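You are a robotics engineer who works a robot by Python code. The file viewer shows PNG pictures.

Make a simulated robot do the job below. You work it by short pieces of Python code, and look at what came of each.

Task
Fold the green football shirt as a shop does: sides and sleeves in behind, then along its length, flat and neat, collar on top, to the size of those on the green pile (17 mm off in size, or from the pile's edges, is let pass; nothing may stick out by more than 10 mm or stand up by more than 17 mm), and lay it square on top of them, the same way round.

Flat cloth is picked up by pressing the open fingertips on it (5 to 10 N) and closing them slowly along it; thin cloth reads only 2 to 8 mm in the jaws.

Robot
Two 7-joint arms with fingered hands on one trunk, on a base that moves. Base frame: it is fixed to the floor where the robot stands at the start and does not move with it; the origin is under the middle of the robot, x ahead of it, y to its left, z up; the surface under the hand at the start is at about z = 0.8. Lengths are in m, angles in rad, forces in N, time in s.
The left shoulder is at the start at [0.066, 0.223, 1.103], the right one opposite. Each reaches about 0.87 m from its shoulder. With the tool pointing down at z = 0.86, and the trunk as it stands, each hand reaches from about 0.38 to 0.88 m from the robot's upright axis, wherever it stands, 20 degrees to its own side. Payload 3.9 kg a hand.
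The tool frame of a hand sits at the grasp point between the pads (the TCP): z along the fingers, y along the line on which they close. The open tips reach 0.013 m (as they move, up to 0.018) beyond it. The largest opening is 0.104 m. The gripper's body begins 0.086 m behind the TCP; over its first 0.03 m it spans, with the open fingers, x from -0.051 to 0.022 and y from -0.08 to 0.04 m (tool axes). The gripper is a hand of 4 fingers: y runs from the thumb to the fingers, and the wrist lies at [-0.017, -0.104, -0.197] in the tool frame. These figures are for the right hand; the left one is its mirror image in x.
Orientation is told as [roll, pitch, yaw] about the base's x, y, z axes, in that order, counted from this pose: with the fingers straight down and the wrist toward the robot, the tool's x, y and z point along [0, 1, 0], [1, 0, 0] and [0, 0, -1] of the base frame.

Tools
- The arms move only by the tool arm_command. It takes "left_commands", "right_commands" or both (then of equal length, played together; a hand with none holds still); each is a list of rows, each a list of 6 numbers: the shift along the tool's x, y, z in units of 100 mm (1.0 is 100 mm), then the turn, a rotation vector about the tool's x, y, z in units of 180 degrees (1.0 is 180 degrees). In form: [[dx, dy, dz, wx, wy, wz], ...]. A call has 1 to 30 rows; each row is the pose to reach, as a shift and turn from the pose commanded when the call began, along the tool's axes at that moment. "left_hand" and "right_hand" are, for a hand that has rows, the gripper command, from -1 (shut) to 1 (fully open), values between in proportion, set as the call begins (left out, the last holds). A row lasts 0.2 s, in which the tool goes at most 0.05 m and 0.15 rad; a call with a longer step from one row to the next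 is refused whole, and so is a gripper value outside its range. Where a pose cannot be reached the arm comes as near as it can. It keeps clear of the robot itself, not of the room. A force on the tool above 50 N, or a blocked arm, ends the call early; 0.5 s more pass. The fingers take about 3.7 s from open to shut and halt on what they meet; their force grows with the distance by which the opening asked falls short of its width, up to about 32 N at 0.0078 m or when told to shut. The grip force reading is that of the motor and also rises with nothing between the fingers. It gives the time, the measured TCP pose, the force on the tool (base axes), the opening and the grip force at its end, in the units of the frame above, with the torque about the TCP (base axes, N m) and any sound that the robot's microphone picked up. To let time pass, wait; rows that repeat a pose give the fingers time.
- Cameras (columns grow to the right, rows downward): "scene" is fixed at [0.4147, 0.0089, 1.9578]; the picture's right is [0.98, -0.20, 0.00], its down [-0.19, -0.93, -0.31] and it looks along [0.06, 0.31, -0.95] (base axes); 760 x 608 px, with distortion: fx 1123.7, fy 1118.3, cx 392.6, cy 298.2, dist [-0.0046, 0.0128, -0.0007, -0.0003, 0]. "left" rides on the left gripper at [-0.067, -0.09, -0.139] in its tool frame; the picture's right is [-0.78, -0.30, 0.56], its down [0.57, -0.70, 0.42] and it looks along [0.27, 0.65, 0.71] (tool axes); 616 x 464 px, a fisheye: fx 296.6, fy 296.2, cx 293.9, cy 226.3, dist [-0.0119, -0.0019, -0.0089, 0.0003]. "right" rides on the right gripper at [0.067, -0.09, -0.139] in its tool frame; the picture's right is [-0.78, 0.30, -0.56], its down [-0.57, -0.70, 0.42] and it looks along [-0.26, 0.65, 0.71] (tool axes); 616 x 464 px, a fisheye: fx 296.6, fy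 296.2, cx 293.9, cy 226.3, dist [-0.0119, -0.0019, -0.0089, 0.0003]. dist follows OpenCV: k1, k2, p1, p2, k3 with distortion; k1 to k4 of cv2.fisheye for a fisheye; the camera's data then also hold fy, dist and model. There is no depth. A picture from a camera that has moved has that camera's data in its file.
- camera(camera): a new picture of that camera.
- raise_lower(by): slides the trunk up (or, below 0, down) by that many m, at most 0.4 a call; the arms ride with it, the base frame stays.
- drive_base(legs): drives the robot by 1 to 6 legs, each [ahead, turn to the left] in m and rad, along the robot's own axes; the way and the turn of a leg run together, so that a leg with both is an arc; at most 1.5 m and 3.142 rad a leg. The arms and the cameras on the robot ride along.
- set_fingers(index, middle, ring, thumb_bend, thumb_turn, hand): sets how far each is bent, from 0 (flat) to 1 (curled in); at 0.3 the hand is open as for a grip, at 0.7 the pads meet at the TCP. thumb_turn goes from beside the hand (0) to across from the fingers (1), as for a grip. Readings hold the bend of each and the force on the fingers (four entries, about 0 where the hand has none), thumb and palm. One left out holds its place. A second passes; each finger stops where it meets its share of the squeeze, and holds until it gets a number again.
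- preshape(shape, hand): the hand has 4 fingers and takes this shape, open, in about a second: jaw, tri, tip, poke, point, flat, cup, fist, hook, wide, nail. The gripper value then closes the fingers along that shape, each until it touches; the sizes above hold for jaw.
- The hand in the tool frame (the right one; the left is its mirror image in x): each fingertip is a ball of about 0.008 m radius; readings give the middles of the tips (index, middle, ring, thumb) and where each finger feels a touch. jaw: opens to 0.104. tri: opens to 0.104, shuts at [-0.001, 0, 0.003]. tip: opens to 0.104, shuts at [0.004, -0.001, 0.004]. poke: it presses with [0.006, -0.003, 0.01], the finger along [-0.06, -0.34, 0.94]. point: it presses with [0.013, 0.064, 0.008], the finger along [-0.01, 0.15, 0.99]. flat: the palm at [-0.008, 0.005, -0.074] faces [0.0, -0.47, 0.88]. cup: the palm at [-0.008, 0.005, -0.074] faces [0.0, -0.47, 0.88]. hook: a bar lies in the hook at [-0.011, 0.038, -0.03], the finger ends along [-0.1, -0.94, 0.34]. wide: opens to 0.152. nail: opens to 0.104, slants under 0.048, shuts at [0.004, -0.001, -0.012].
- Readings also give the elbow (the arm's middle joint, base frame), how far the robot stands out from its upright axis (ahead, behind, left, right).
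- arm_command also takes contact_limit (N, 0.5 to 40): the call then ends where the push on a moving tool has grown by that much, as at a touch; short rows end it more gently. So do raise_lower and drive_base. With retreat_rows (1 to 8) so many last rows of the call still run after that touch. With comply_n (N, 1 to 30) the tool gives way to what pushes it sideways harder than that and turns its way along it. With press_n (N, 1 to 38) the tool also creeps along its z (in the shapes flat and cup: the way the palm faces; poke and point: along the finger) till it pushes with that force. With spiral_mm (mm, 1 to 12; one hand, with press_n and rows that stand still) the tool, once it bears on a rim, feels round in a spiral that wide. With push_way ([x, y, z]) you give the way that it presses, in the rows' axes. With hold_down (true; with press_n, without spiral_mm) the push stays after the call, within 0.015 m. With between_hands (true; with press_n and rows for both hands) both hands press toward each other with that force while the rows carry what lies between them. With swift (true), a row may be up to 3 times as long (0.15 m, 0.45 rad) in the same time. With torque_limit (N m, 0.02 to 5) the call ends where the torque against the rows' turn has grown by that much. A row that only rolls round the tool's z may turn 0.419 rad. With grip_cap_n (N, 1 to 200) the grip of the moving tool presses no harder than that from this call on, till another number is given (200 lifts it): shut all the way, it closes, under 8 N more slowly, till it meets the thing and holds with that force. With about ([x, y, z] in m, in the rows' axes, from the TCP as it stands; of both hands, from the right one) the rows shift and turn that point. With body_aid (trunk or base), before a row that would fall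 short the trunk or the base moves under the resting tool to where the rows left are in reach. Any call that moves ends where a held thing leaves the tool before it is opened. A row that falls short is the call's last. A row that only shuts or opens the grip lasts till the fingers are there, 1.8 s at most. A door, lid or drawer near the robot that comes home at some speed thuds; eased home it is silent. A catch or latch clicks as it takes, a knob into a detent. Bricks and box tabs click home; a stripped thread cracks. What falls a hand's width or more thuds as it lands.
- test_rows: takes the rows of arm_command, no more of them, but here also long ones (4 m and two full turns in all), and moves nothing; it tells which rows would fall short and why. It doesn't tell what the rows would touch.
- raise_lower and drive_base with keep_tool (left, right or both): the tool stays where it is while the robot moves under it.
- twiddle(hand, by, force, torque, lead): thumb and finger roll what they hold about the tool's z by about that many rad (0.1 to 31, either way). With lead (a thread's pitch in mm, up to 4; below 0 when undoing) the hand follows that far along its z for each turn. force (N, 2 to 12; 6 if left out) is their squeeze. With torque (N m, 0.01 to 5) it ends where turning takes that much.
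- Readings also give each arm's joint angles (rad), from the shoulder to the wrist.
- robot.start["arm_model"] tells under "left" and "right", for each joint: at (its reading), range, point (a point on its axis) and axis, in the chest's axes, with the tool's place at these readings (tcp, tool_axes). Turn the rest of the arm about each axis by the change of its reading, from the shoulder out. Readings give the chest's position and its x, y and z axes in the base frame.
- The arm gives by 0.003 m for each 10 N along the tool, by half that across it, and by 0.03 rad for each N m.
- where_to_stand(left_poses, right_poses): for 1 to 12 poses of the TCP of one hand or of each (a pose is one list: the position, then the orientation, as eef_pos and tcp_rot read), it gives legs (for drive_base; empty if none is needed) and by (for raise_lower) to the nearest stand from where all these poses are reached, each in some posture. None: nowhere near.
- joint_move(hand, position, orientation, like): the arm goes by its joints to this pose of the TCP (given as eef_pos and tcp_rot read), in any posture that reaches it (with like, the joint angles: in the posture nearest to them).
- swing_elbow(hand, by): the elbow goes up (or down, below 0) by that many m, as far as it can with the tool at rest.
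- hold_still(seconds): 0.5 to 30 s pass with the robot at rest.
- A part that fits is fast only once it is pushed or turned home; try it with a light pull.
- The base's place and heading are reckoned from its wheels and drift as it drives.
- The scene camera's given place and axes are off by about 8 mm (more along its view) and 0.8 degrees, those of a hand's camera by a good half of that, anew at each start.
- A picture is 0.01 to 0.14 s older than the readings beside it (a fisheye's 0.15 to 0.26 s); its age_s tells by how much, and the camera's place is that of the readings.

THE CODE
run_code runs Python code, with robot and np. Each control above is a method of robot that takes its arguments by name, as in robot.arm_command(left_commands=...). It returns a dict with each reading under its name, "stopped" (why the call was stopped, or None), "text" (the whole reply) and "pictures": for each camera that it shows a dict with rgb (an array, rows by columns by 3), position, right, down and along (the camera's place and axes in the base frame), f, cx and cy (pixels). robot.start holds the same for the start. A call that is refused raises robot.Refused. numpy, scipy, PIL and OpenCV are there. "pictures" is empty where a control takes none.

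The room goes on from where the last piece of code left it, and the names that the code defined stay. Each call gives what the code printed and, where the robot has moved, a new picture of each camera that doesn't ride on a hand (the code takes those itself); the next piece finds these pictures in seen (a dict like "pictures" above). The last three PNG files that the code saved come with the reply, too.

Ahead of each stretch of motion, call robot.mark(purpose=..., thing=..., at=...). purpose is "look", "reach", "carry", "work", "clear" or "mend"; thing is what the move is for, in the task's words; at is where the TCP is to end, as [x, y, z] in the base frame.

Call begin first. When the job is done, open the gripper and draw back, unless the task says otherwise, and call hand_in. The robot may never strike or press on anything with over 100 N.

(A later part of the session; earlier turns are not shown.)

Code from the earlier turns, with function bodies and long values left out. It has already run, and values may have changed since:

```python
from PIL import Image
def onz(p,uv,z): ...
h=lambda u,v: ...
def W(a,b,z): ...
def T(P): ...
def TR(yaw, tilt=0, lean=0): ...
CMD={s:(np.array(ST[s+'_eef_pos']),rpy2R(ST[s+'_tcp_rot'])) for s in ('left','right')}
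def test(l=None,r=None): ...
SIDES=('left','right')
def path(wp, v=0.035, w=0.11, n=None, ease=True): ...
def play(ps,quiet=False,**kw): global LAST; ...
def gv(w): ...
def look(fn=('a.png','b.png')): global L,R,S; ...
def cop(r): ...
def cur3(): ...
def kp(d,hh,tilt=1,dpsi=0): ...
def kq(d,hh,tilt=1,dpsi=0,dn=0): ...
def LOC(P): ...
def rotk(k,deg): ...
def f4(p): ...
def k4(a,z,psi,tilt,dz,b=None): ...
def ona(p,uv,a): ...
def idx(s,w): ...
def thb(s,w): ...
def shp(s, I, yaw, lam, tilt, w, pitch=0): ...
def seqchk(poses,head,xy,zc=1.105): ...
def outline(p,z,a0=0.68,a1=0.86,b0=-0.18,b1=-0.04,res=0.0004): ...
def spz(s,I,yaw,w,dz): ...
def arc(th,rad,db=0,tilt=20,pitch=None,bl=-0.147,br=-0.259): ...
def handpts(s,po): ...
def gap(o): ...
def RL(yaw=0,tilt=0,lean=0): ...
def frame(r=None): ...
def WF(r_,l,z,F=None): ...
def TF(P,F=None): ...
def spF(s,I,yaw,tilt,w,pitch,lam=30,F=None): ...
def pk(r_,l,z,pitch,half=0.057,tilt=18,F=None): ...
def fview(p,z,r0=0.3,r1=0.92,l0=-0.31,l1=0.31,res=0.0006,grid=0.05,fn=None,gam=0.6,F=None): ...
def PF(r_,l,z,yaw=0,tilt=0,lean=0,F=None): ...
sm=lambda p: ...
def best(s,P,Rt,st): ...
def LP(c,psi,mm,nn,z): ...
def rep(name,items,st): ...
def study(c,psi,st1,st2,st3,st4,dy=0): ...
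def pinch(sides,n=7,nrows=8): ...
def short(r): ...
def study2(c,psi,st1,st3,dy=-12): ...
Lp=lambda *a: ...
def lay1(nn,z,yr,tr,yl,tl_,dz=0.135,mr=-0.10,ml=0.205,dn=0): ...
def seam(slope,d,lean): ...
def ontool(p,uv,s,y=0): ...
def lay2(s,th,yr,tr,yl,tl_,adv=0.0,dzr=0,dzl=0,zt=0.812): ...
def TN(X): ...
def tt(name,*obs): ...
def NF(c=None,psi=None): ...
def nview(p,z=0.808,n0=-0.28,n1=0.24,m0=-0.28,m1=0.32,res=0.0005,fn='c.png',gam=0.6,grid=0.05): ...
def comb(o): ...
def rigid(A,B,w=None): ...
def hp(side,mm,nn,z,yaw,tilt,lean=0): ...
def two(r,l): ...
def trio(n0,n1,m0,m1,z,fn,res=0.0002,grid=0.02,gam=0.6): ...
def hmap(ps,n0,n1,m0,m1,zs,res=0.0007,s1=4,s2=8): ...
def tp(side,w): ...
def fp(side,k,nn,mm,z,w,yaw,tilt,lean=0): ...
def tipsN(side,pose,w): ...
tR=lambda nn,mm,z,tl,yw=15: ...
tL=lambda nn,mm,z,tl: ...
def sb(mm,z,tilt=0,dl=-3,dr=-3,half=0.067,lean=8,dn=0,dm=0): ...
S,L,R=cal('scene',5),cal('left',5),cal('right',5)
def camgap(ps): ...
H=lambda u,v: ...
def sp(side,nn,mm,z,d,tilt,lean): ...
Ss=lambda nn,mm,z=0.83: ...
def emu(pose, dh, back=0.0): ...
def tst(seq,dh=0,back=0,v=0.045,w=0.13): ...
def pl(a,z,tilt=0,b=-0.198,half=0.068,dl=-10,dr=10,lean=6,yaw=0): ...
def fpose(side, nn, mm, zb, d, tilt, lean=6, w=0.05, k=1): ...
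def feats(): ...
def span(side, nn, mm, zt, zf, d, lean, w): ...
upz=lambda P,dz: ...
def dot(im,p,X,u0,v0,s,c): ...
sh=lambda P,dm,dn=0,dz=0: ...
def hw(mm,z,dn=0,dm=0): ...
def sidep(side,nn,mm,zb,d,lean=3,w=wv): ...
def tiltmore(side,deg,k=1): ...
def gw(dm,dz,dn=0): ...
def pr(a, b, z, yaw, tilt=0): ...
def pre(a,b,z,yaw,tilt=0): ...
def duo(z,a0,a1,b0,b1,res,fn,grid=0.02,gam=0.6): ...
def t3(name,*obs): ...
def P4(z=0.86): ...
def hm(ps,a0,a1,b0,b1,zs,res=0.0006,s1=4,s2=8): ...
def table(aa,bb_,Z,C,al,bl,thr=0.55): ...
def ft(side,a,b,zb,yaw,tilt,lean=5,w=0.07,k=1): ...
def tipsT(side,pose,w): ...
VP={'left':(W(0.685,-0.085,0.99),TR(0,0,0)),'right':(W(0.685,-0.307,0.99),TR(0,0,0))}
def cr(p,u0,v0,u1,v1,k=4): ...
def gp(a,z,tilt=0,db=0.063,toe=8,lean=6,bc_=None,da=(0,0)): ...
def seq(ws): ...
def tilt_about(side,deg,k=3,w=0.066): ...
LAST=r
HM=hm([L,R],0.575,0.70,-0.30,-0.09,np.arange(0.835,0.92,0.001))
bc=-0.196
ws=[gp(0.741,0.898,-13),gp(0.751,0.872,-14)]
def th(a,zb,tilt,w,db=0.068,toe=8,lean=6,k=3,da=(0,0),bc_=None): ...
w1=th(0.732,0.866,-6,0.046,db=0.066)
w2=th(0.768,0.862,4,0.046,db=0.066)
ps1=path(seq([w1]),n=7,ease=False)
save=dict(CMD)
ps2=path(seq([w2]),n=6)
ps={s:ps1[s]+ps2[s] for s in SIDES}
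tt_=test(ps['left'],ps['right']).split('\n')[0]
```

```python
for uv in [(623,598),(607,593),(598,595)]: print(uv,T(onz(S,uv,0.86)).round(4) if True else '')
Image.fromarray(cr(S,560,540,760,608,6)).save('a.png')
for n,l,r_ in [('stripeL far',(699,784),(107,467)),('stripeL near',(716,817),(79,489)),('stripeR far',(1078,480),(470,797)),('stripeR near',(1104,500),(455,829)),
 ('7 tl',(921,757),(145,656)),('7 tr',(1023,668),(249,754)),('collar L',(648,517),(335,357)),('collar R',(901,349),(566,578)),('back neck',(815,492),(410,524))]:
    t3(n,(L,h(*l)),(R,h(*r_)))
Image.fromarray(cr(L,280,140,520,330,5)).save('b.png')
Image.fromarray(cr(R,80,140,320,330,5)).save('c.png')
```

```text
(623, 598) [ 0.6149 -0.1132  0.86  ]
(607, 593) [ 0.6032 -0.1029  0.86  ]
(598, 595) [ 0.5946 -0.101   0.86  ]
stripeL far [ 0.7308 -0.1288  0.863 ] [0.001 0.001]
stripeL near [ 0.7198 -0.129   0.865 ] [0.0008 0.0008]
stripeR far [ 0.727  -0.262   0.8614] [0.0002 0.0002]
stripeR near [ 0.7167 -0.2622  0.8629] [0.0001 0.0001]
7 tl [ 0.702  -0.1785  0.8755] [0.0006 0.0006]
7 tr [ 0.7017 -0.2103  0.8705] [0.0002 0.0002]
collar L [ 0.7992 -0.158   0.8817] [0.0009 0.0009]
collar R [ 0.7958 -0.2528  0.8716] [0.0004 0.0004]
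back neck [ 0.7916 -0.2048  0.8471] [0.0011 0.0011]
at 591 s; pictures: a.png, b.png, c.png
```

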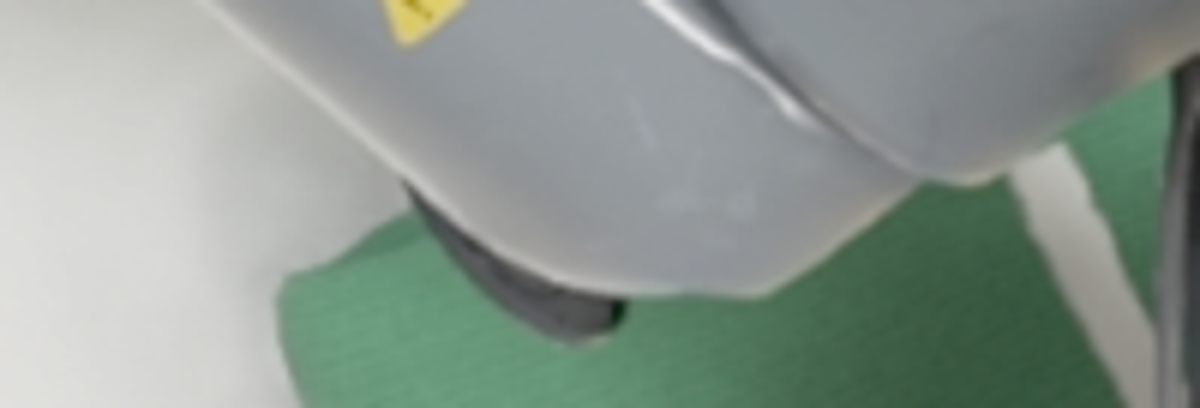

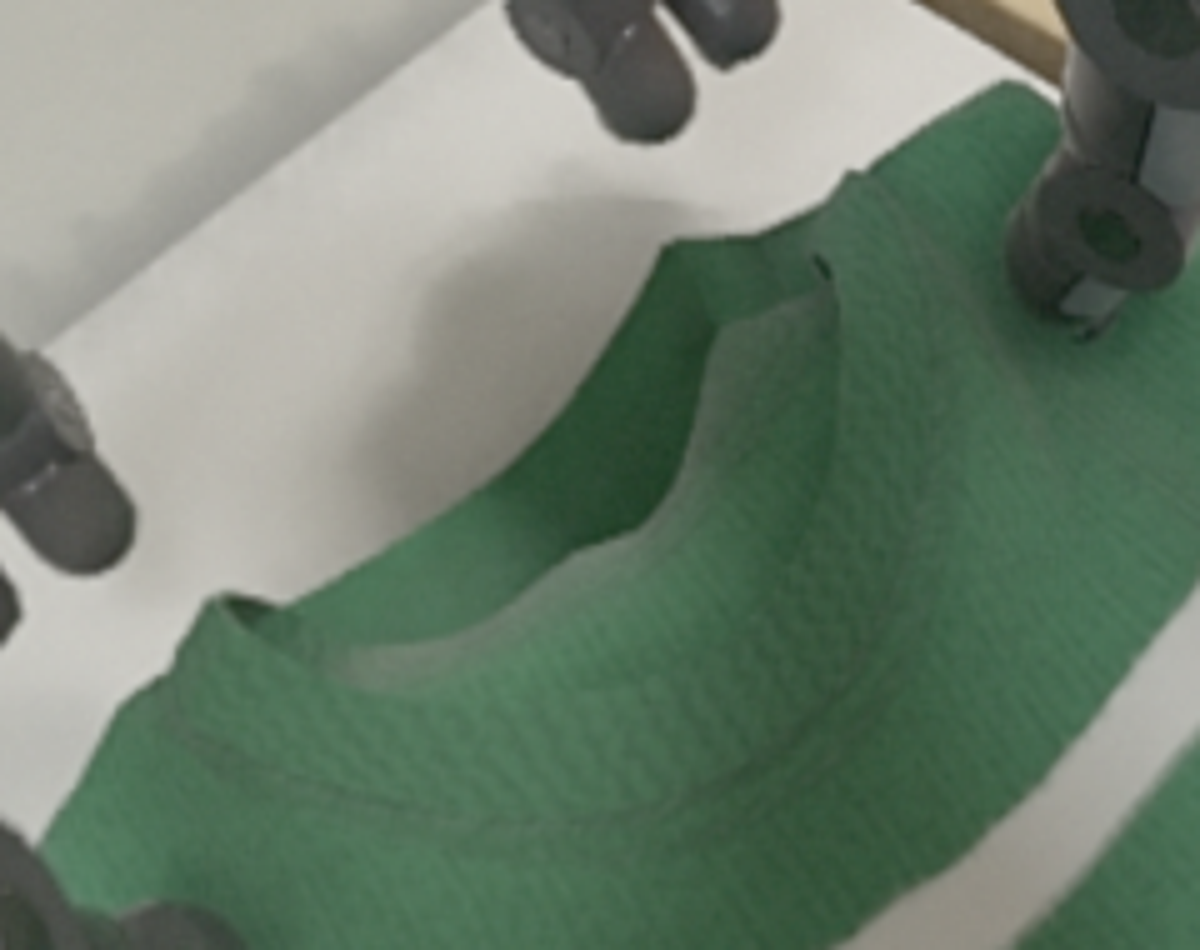

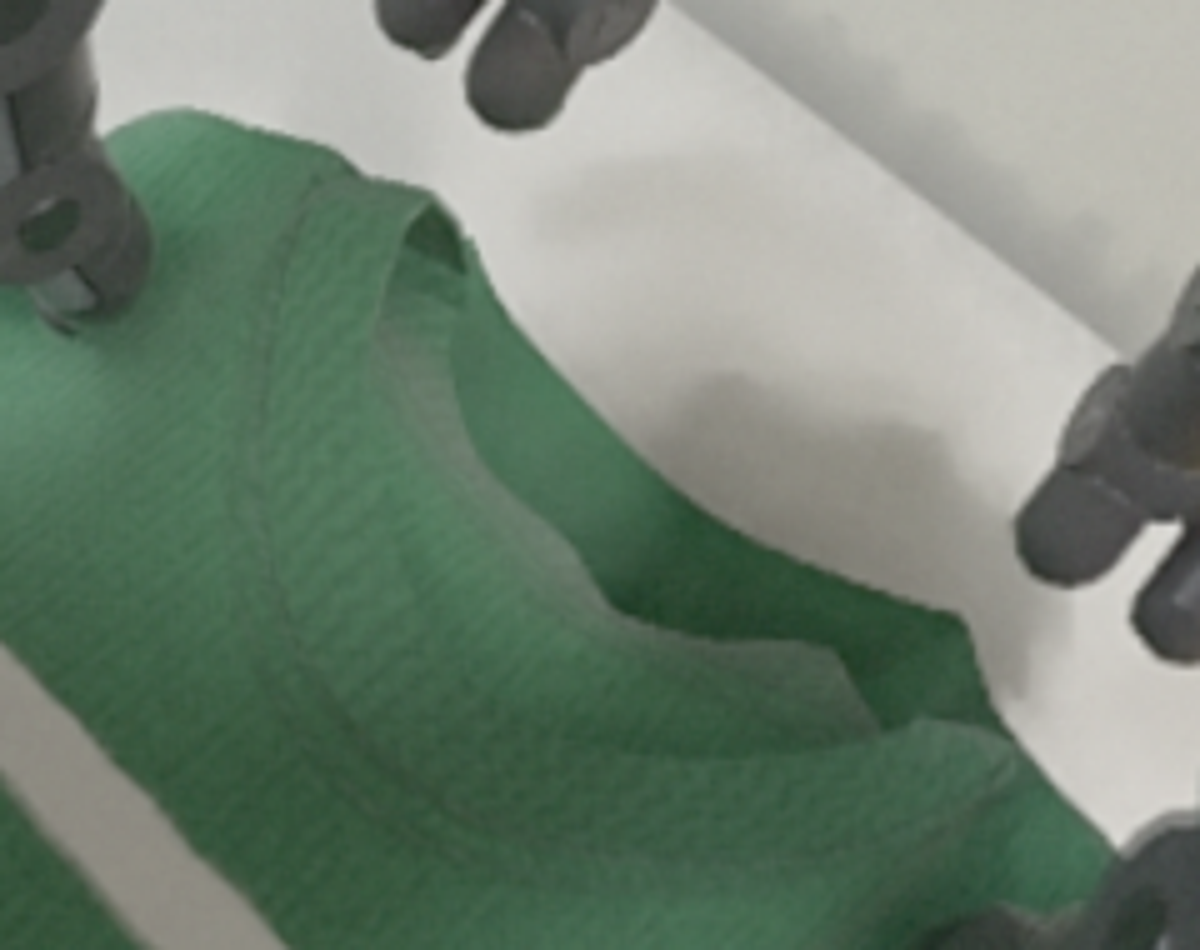

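```python
w3=th(0.772,0.858,6,0.046,db=0.066); w4=th(0.791,0.857,12,0.046,db=0.0665,da=(-0.002,0.002))
ps=path(seq([w3,w4]),v=0.006,w=0.04)
tt_=test(ps['left'],ps['right']).split('\n')[0]
print(len(ps['left']),min(camgap(ps)),tt_,[T(w4[s][0]).round(3) for s in SIDES])
if tt_.startswith('every') and min(camgap(ps))>0.034:
    robot.mark(purpose='work',thing='green football shirt',at=[float(x) for x in w4['left'][0]])
    r=play(ps); short(r)
    look(); P4(0.86)
```

```text
6 0.049 every row is in reach [array([ 0.819, -0.133,  0.874]), array([ 0.823, -0.259,  0.874])]
t 592.4 stopped None
left [ 0.8179 -0.1328  0.8753] rot [ -6.3 -11.8   4.7] F [0.0, -0.3, 0.6] w 0.0452 g 0.1 ff [0.0, 0.0, 0.1, 0.0, 0.0, 0.0]
right [ 0.8222 -0.2583  0.8755] rot [  5.8 -11.8  20.4] F [-1.3, 0.2, 1.4] w 0.0462 g 0.0 ff [0.1, 0.0, 0.1, 0.0, 0.0, 0.0]
[] None
at 595 s; pictures: scene, a.png, b.png, c.png
```

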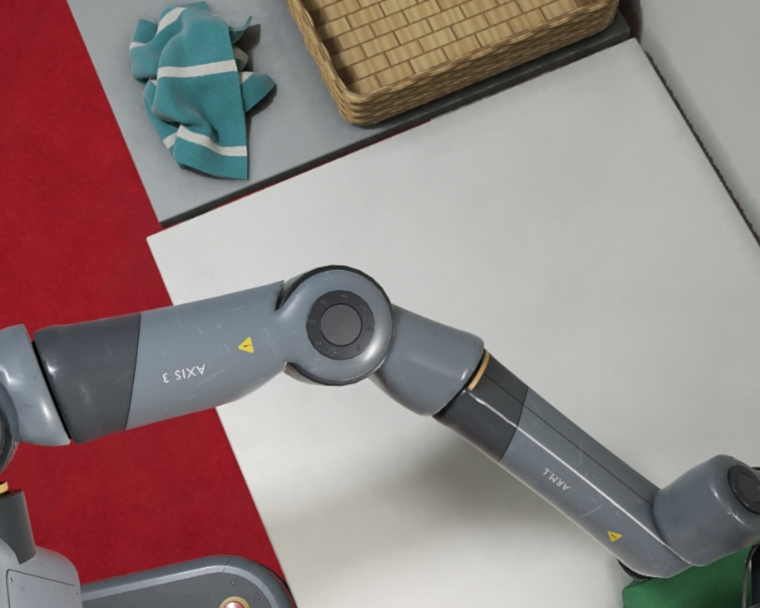

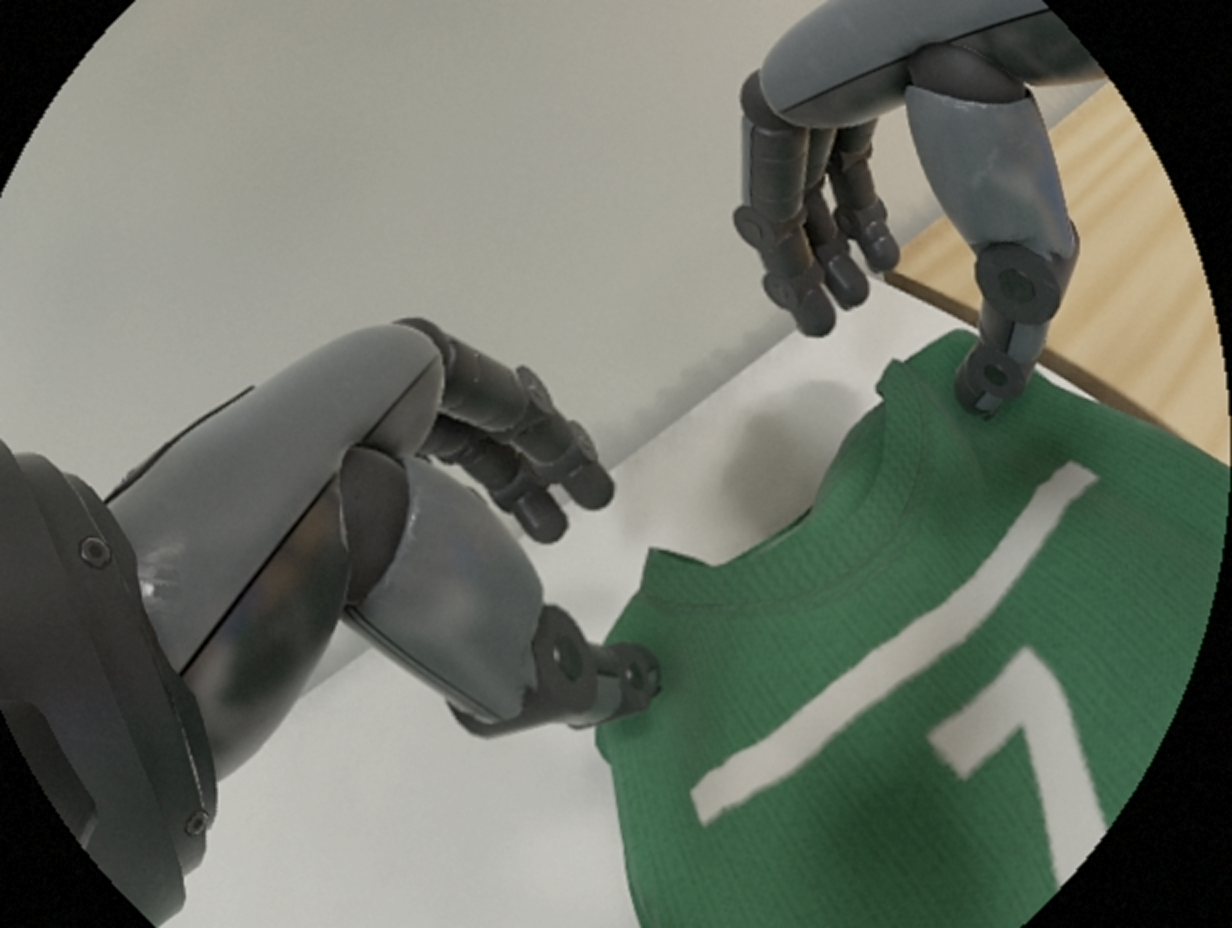

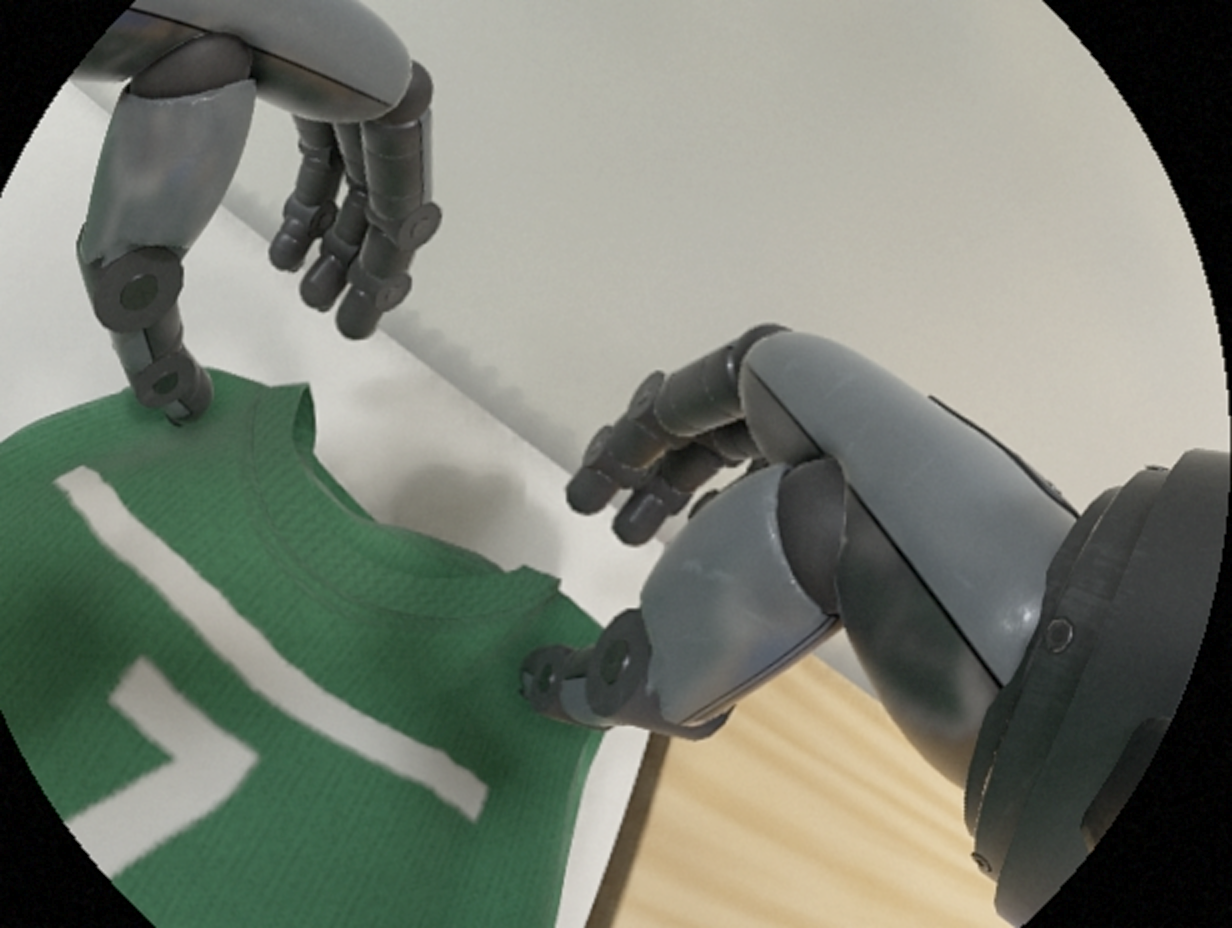

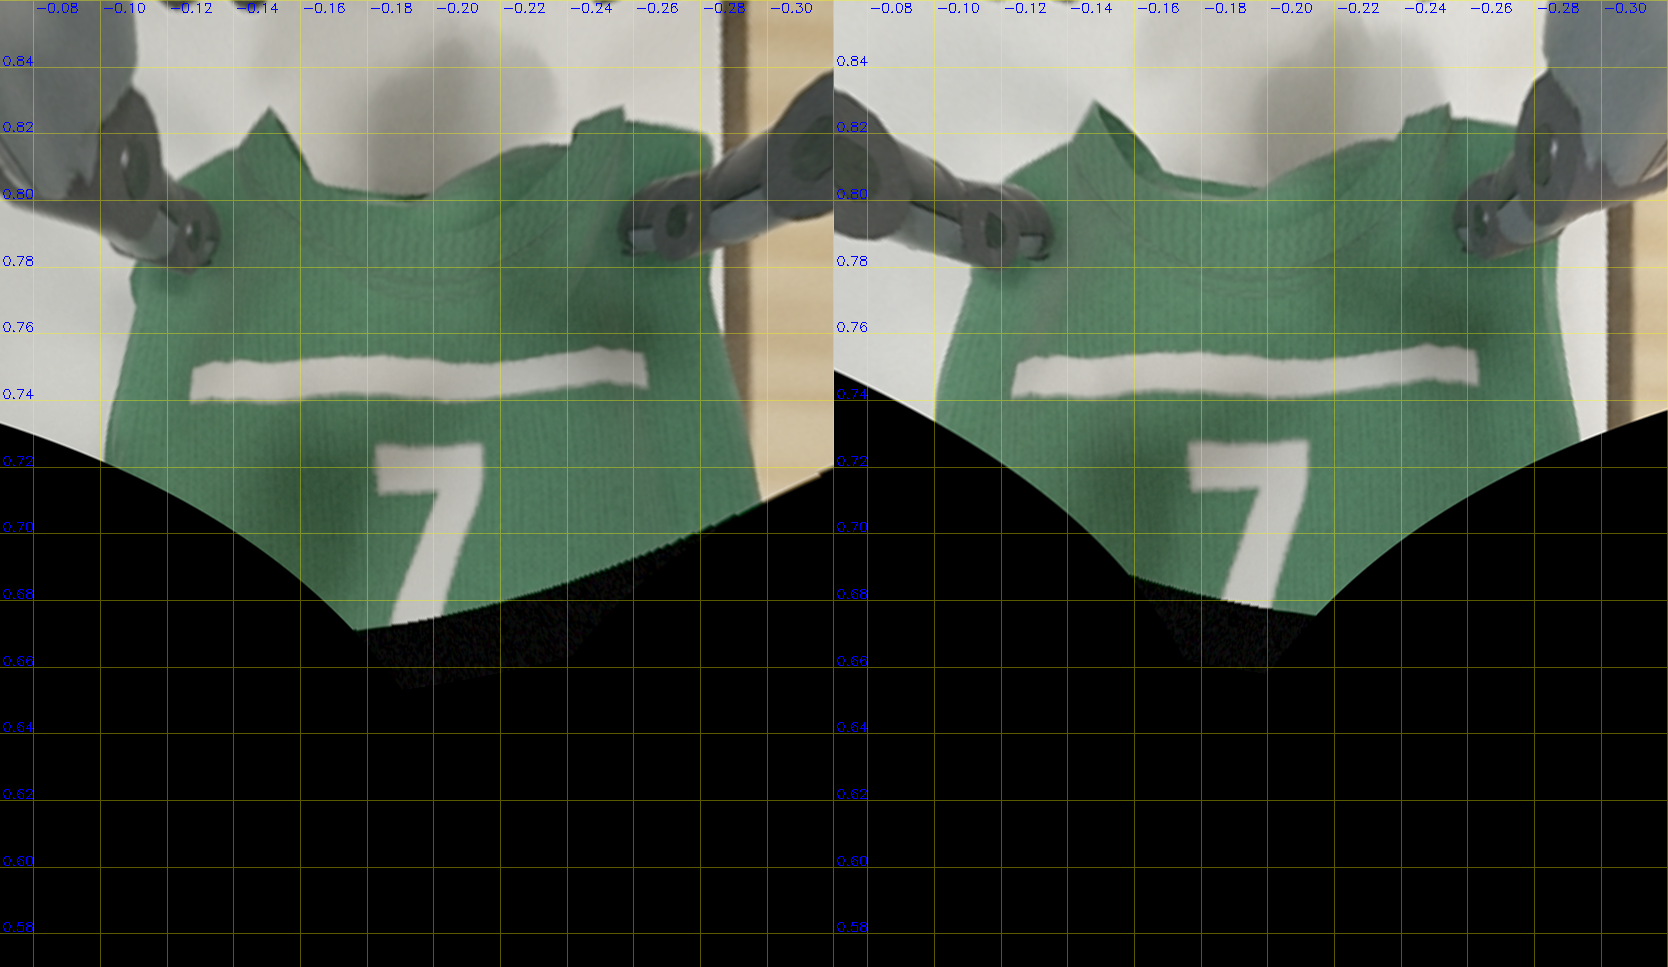

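```python
w5={s:upz(CMD[s],0.035) for s in SIDES}
print(VP.keys() if isinstance(VP,dict) else type(VP))
vp={'left':(W(0.685,-0.085,0.99),TR(0,0,0)),'right':(W(0.685,-0.307,0.99),TR(0,0,0))}
ps=path(seq([w5,vp]),v=0.04)
tt_=test(ps['left'],ps['right']).split('\n')[0]
print(len(ps['left']),min(camgap(ps)),tt_)
if tt_.startswith('every') and min(camgap(ps))>0.034:
    robot.mark(purpose='clear',thing='green football shirt',at=[float(x) for x in vp['left'][0]])
    r=play(ps,left_hand=gv(0.07),right_hand=gv(0.07)); short(r)
    look(); P4(0.86)
```

```text
dict_keys(['left', 'right'])
7 0.045 every row is in reach
t 597.5 stopped None
left [ 0.6857 -0.0835  0.9904] rot [-0.3  0.2 12.5] F [0.3, 0.0, 0.2] w 0.0689 g 0.0 ff [0.0, 0.0, 0.0, 0.1, 0.0, 0.1]
right [ 0.6853 -0.3061  0.9899] rot [-0.1 -0.1 12.5] F [0.2, 0.0, -0.3] w 0.0685 g 0.0 ff [0.0, 0.1, 0.0, 0.0, 0.0, 0.1]
[] None
at 597 s; pictures: scene, a.png, b.png, c.png
```

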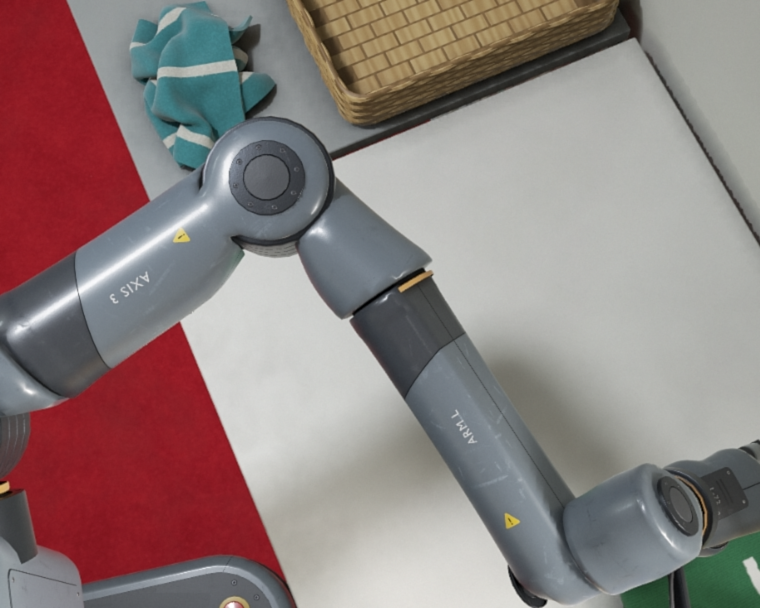

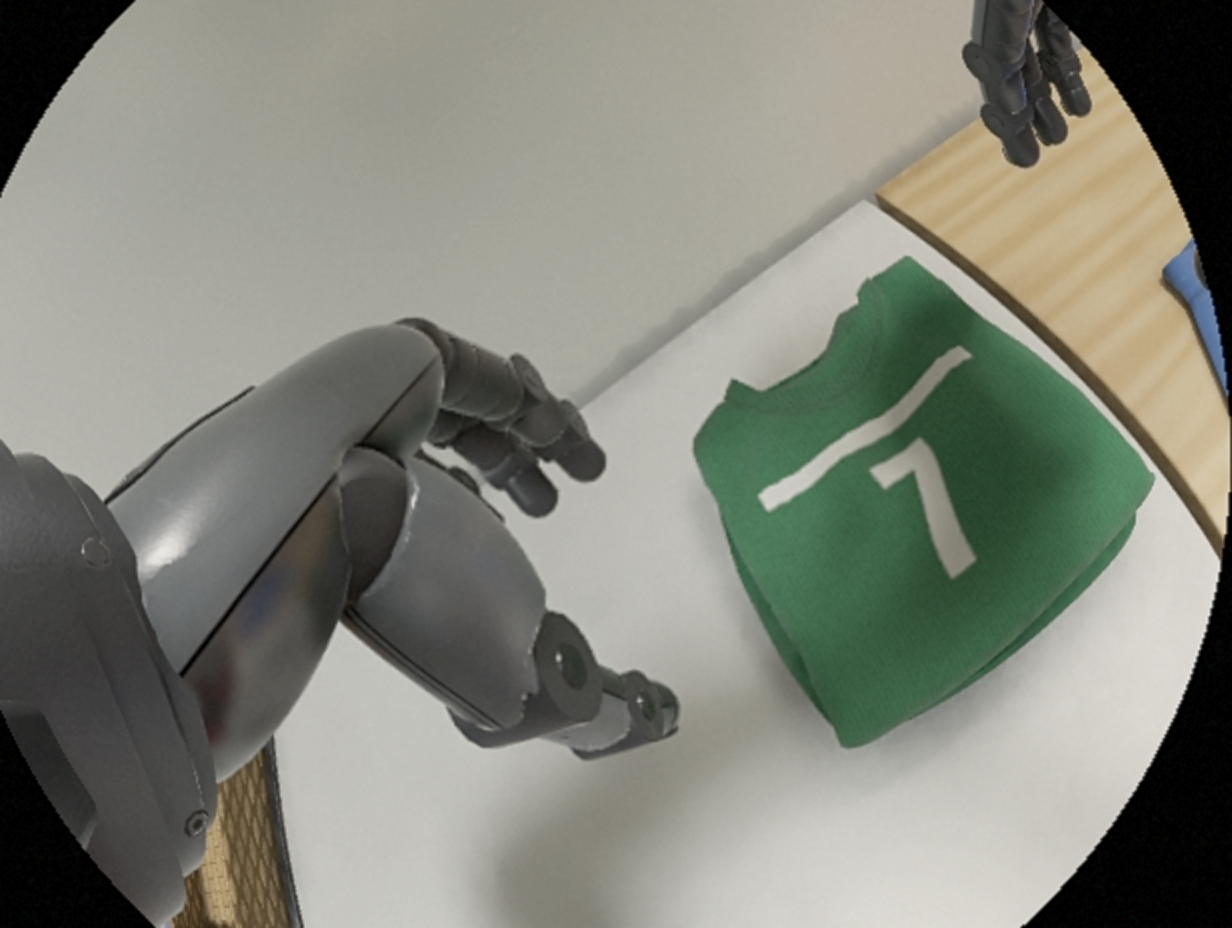

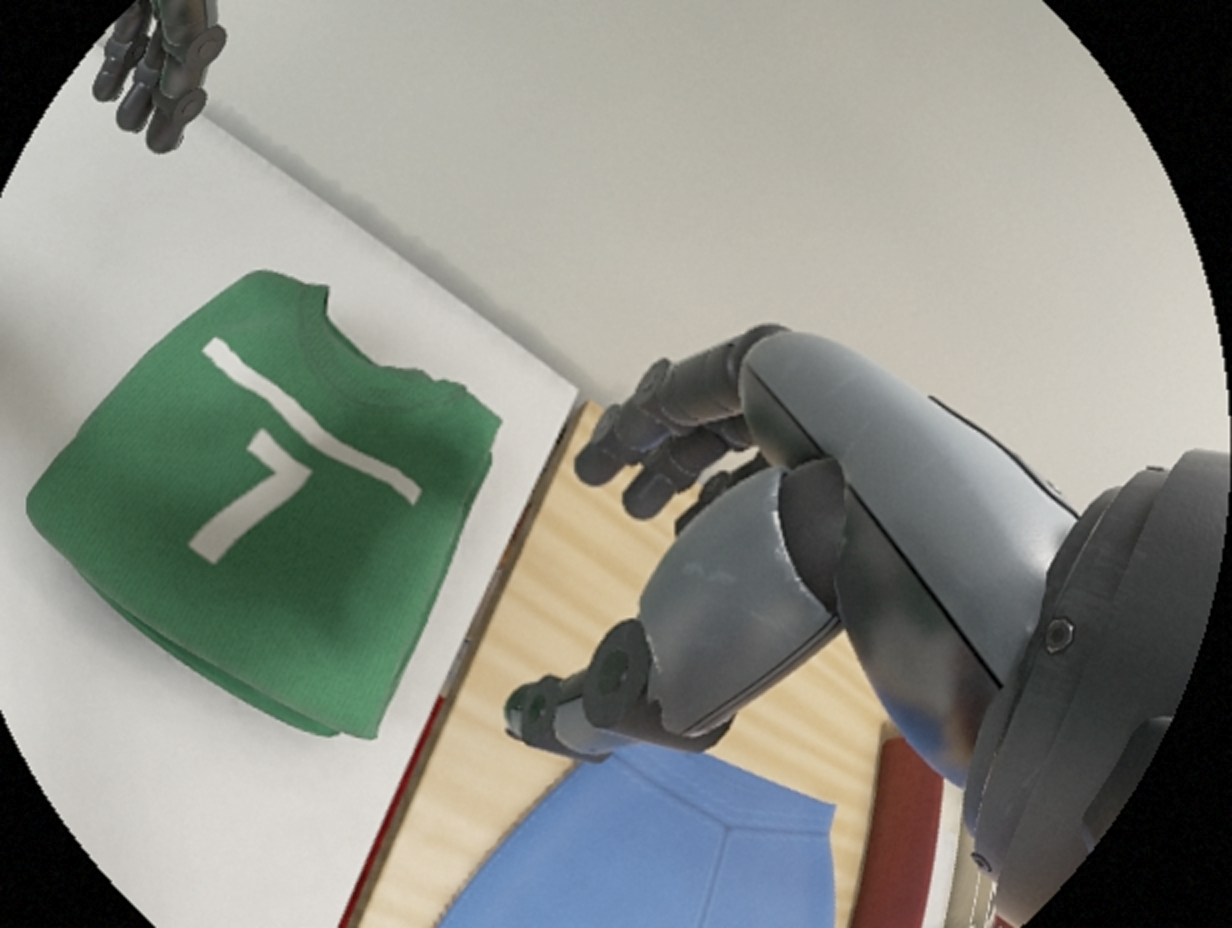

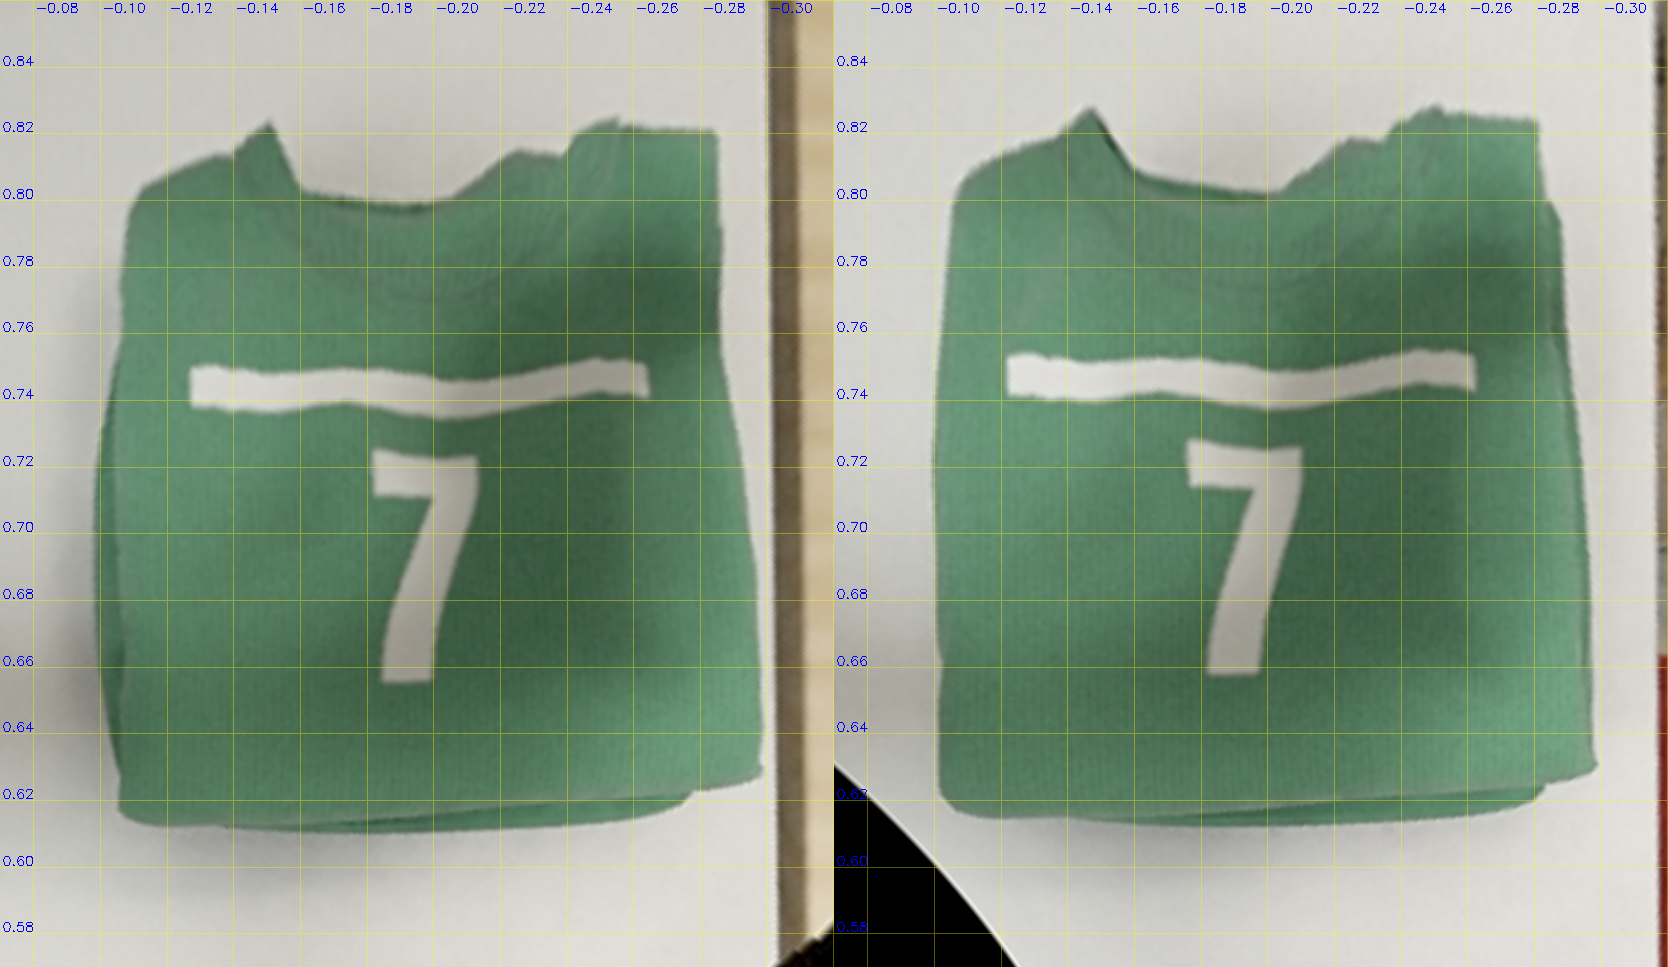

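```python
for n,l,r_ in [('stripeL far',(757,496),(217,338)),('stripeL near',(766,513),(202,351)),('stripeR far',(960,346),(421,490)),('stripeR near',(972,357),(414,505)),
 ('7 tl',(871,469),(264,428)),('7 tl2',(883,490),(248,443)),('7 tr',(920,437),(312,472)),('7 bl',(953,579),(189,545)),('7 br',(976,560),(214,564)),
 ('collar L',(732,379),(328,286)),('collar R',(869,279),(459,382)),('shoulder R',(907,256),(502,421)),('corner NR',(1154,478),(375,738)),('corner NL',(843,747),(27,503))]:
    t3(n,(L,h(*l)),(R,h(*r_)))
HM=hm([L,R],0.60,0.84,-0.305,-0.09,np.arange(0.84,0.895,0.001))
table(*HM,np.arange(0.82,0.615,-0.0125),np.arange(-0.105,-0.30,-0.0125),thr=0.4)
Image.fromarray(cr(L,330,115,590,385,5)).save('a.png')
Image.fromarray(cr(R,5,120,265,385,5)).save('b.png')
```

```text
stripeL far [ 0.7461 -0.1275  0.8691] [0.0016 0.0016]
stripeL near [ 0.7347 -0.127   0.8697] [0.0014 0.0014]
stripeR far [ 0.7476 -0.2611  0.8667] [0.0013 0.0013]
stripeR near [ 0.739  -0.2621  0.8652] [0.0013 0.0013]
7 tl [ 0.7187 -0.1809  0.877 ] [0.0018 0.0018]
7 tl2 [ 0.7068 -0.1797  0.8778] [0.0023 0.0023]
7 tr [ 0.7204 -0.2111  0.8678] [0.0011 0.0011]
7 bl [ 0.6549 -0.1842  0.8679] [0.0014 0.0014]
7 br [ 0.6558 -0.198   0.8653] [0.0012 0.0012]
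collar L [ 0.8168 -0.1509  0.8701] [0.0016 0.0016]
collar R [ 0.804  -0.2457  0.8856] [0.0016 0.0016]
shoulder R [ 0.8124 -0.2791  0.871 ] [0.0012 0.0012]
corner NR [ 0.629  -0.299   0.8574] [0.0013 0.0013]
corner NL [ 0.618  -0.1071  0.8663] [0.002 0.002]
  b    -105 -118 -130 -142 -155 -167 -180 -192 -205 -217 -230 -242 -255 -267 -280 -292
 0.820    .    .    .   80   58   59    .    .    .    .   80    .    .    .    .    .
 0.807   74   82   88   84    .    .    .    .   73   71   90    .    .    .   70    .
 0.795   72   87   94   89    .    .    .    .   75   72    .   85    .    .   54   53
 0.783   69   69   90   95   64    .   52    .    .   77   73    .    .    .   51   51
 0.770   68   69    .    .    .    .    .    .    .   79   78    .    .    .   49   48
 0.758   71   72    .    .    .    .    .    .    .    .    .    .    .    .   49   48
 0.745   68    .    .    .    .    .   40    .    .   88   90    .    .   65    .   50
 0.733   63    .    .    .    .    .    .    .    .   95   95    .    .    .    .   53
 0.720   60    .    .    .    .    .    .    .    .   95   95    .    .    .   95   54
 0.708   55    .    .    .    .   76   77    .   70   70    .    .    .    .   91   55
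 0.695   54    .    .    .    .    .   71   72   69   69    .    .    .    .   89   59
 0.683   53    .    .    .    .    .   70   70   68   68    .    .    .    .   87   61
 0.670   54    .    .    .    .    .   69   68   67    .    .    .    .    .   85   61
 0.658   56    .    .    .    .    .   68    .   67    .    .    .    .    .   85   62
 0.645   63    .    .    .    .    .    .    .    .    .    .    .    .    .    .   63
 0.633   68   69    .    .    .    .    .    .    .    .    .    .    .    .   46   95
 0.620    .    .    .    .    .    .   95   95   95   95   95   90   74   58   47    .
at 597 s; pictures: a.png, b.png
```

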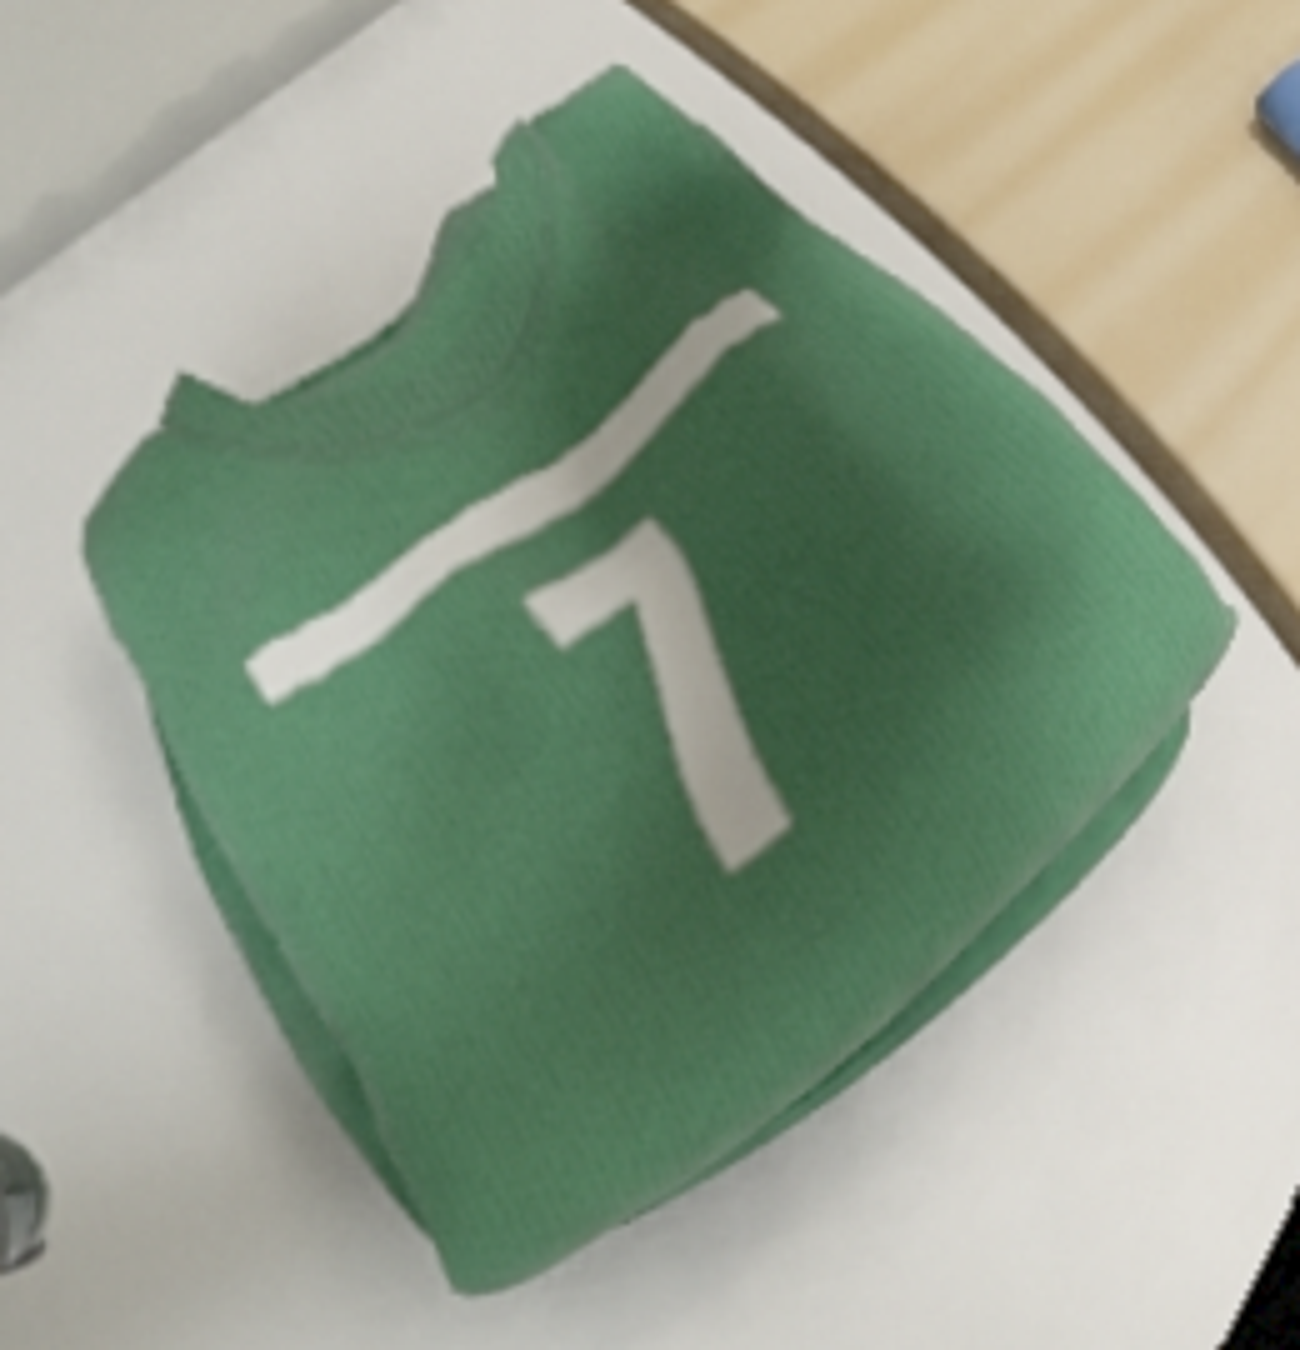

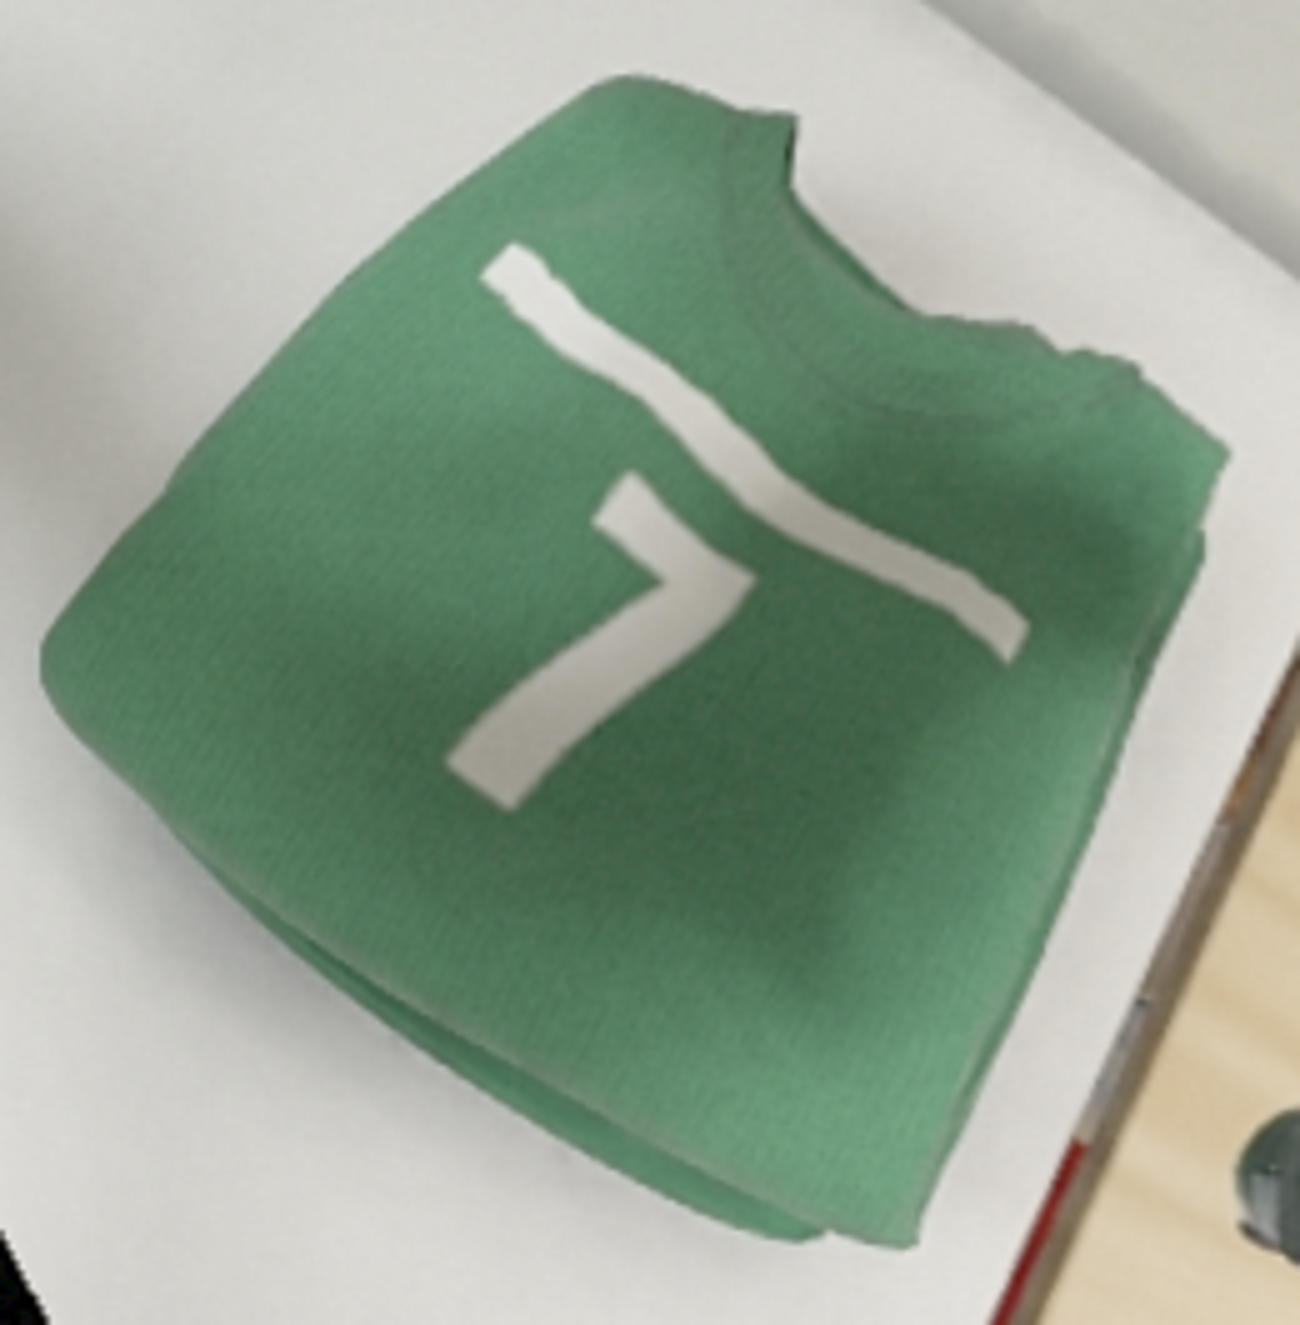

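```python
def tk(a,bl,br,zc,w=0.05,lean=5,tilt=0):
    # thumb ball centre at a, (bl|br), zc; toe-out so that the index stands on the same line
    X=tp('left',w); yw=np.degrees(np.arctan2(-X[0,0]+X[3,0],X[0,1]-X[3,1]))
    return {'left':ft('left',a,bl,zc-0.008,yw,tilt,lean,w,3),'right':ft('right',a,br,zc-0.008,-yw,tilt,lean,w,3)}
k0=tk(0.640,-0.085,-0.312,0.90); k1=tk(0.640,-0.086,-0.311,0.854); k2=tk(0.640,-0.104,-0.288,0.854)
for s in SIDES: print(tipsT(s,k2[s],0.05))
ps=path(seq([k0,k1]),v=0.035)
tt_=test(ps['left'],ps['right']).split('\n')[0]
print(len(ps['left']),min(camgap(ps)),camgap(seq([k2])),tt_)
if tt_.startswith('every') and min(camgap(ps))>0.034:
    robot.mark(purpose='reach',thing='green football shirt',at=[float(x) for x in k1['left'][0]])
    r=play(ps,left_hand=gv(0.05),right_hand=gv(0.05)); short(r)
    look(); P4(0.856)
```

```text
[[ 0.707 -0.104  0.854]
 [ 0.704 -0.084  0.852]
 [ 0.701 -0.062  0.854]
 [ 0.64  -0.104  0.854]]
[[ 0.707 -0.288  0.854]
 [ 0.704 -0.308  0.852]
 [ 0.701 -0.33   0.854]
 [ 0.64  -0.288  0.854]]
5 0.093 [0.06] every row is in reach
t 599.0 stopped None
left [ 0.6727 -0.0798  0.8579] rot [-5.   0.3 20.6] F [0.6, -0.3, 0.0] w 0.0491 g 0.0 ff [0.1, 0.1, 0.0, 0.0, 0.0, 0.0]
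right [ 0.6729 -0.316   0.8573] rot [4.9 0.1 4.5] F [0.3, 0.2, -0.1] w 0.0498 g 0.0 ff [0.1, 0.0, 0.0, 0.0, 0.0, 0.0]
[] None
at 599 s; pictures: scene, a.png, b.png, c.png
```

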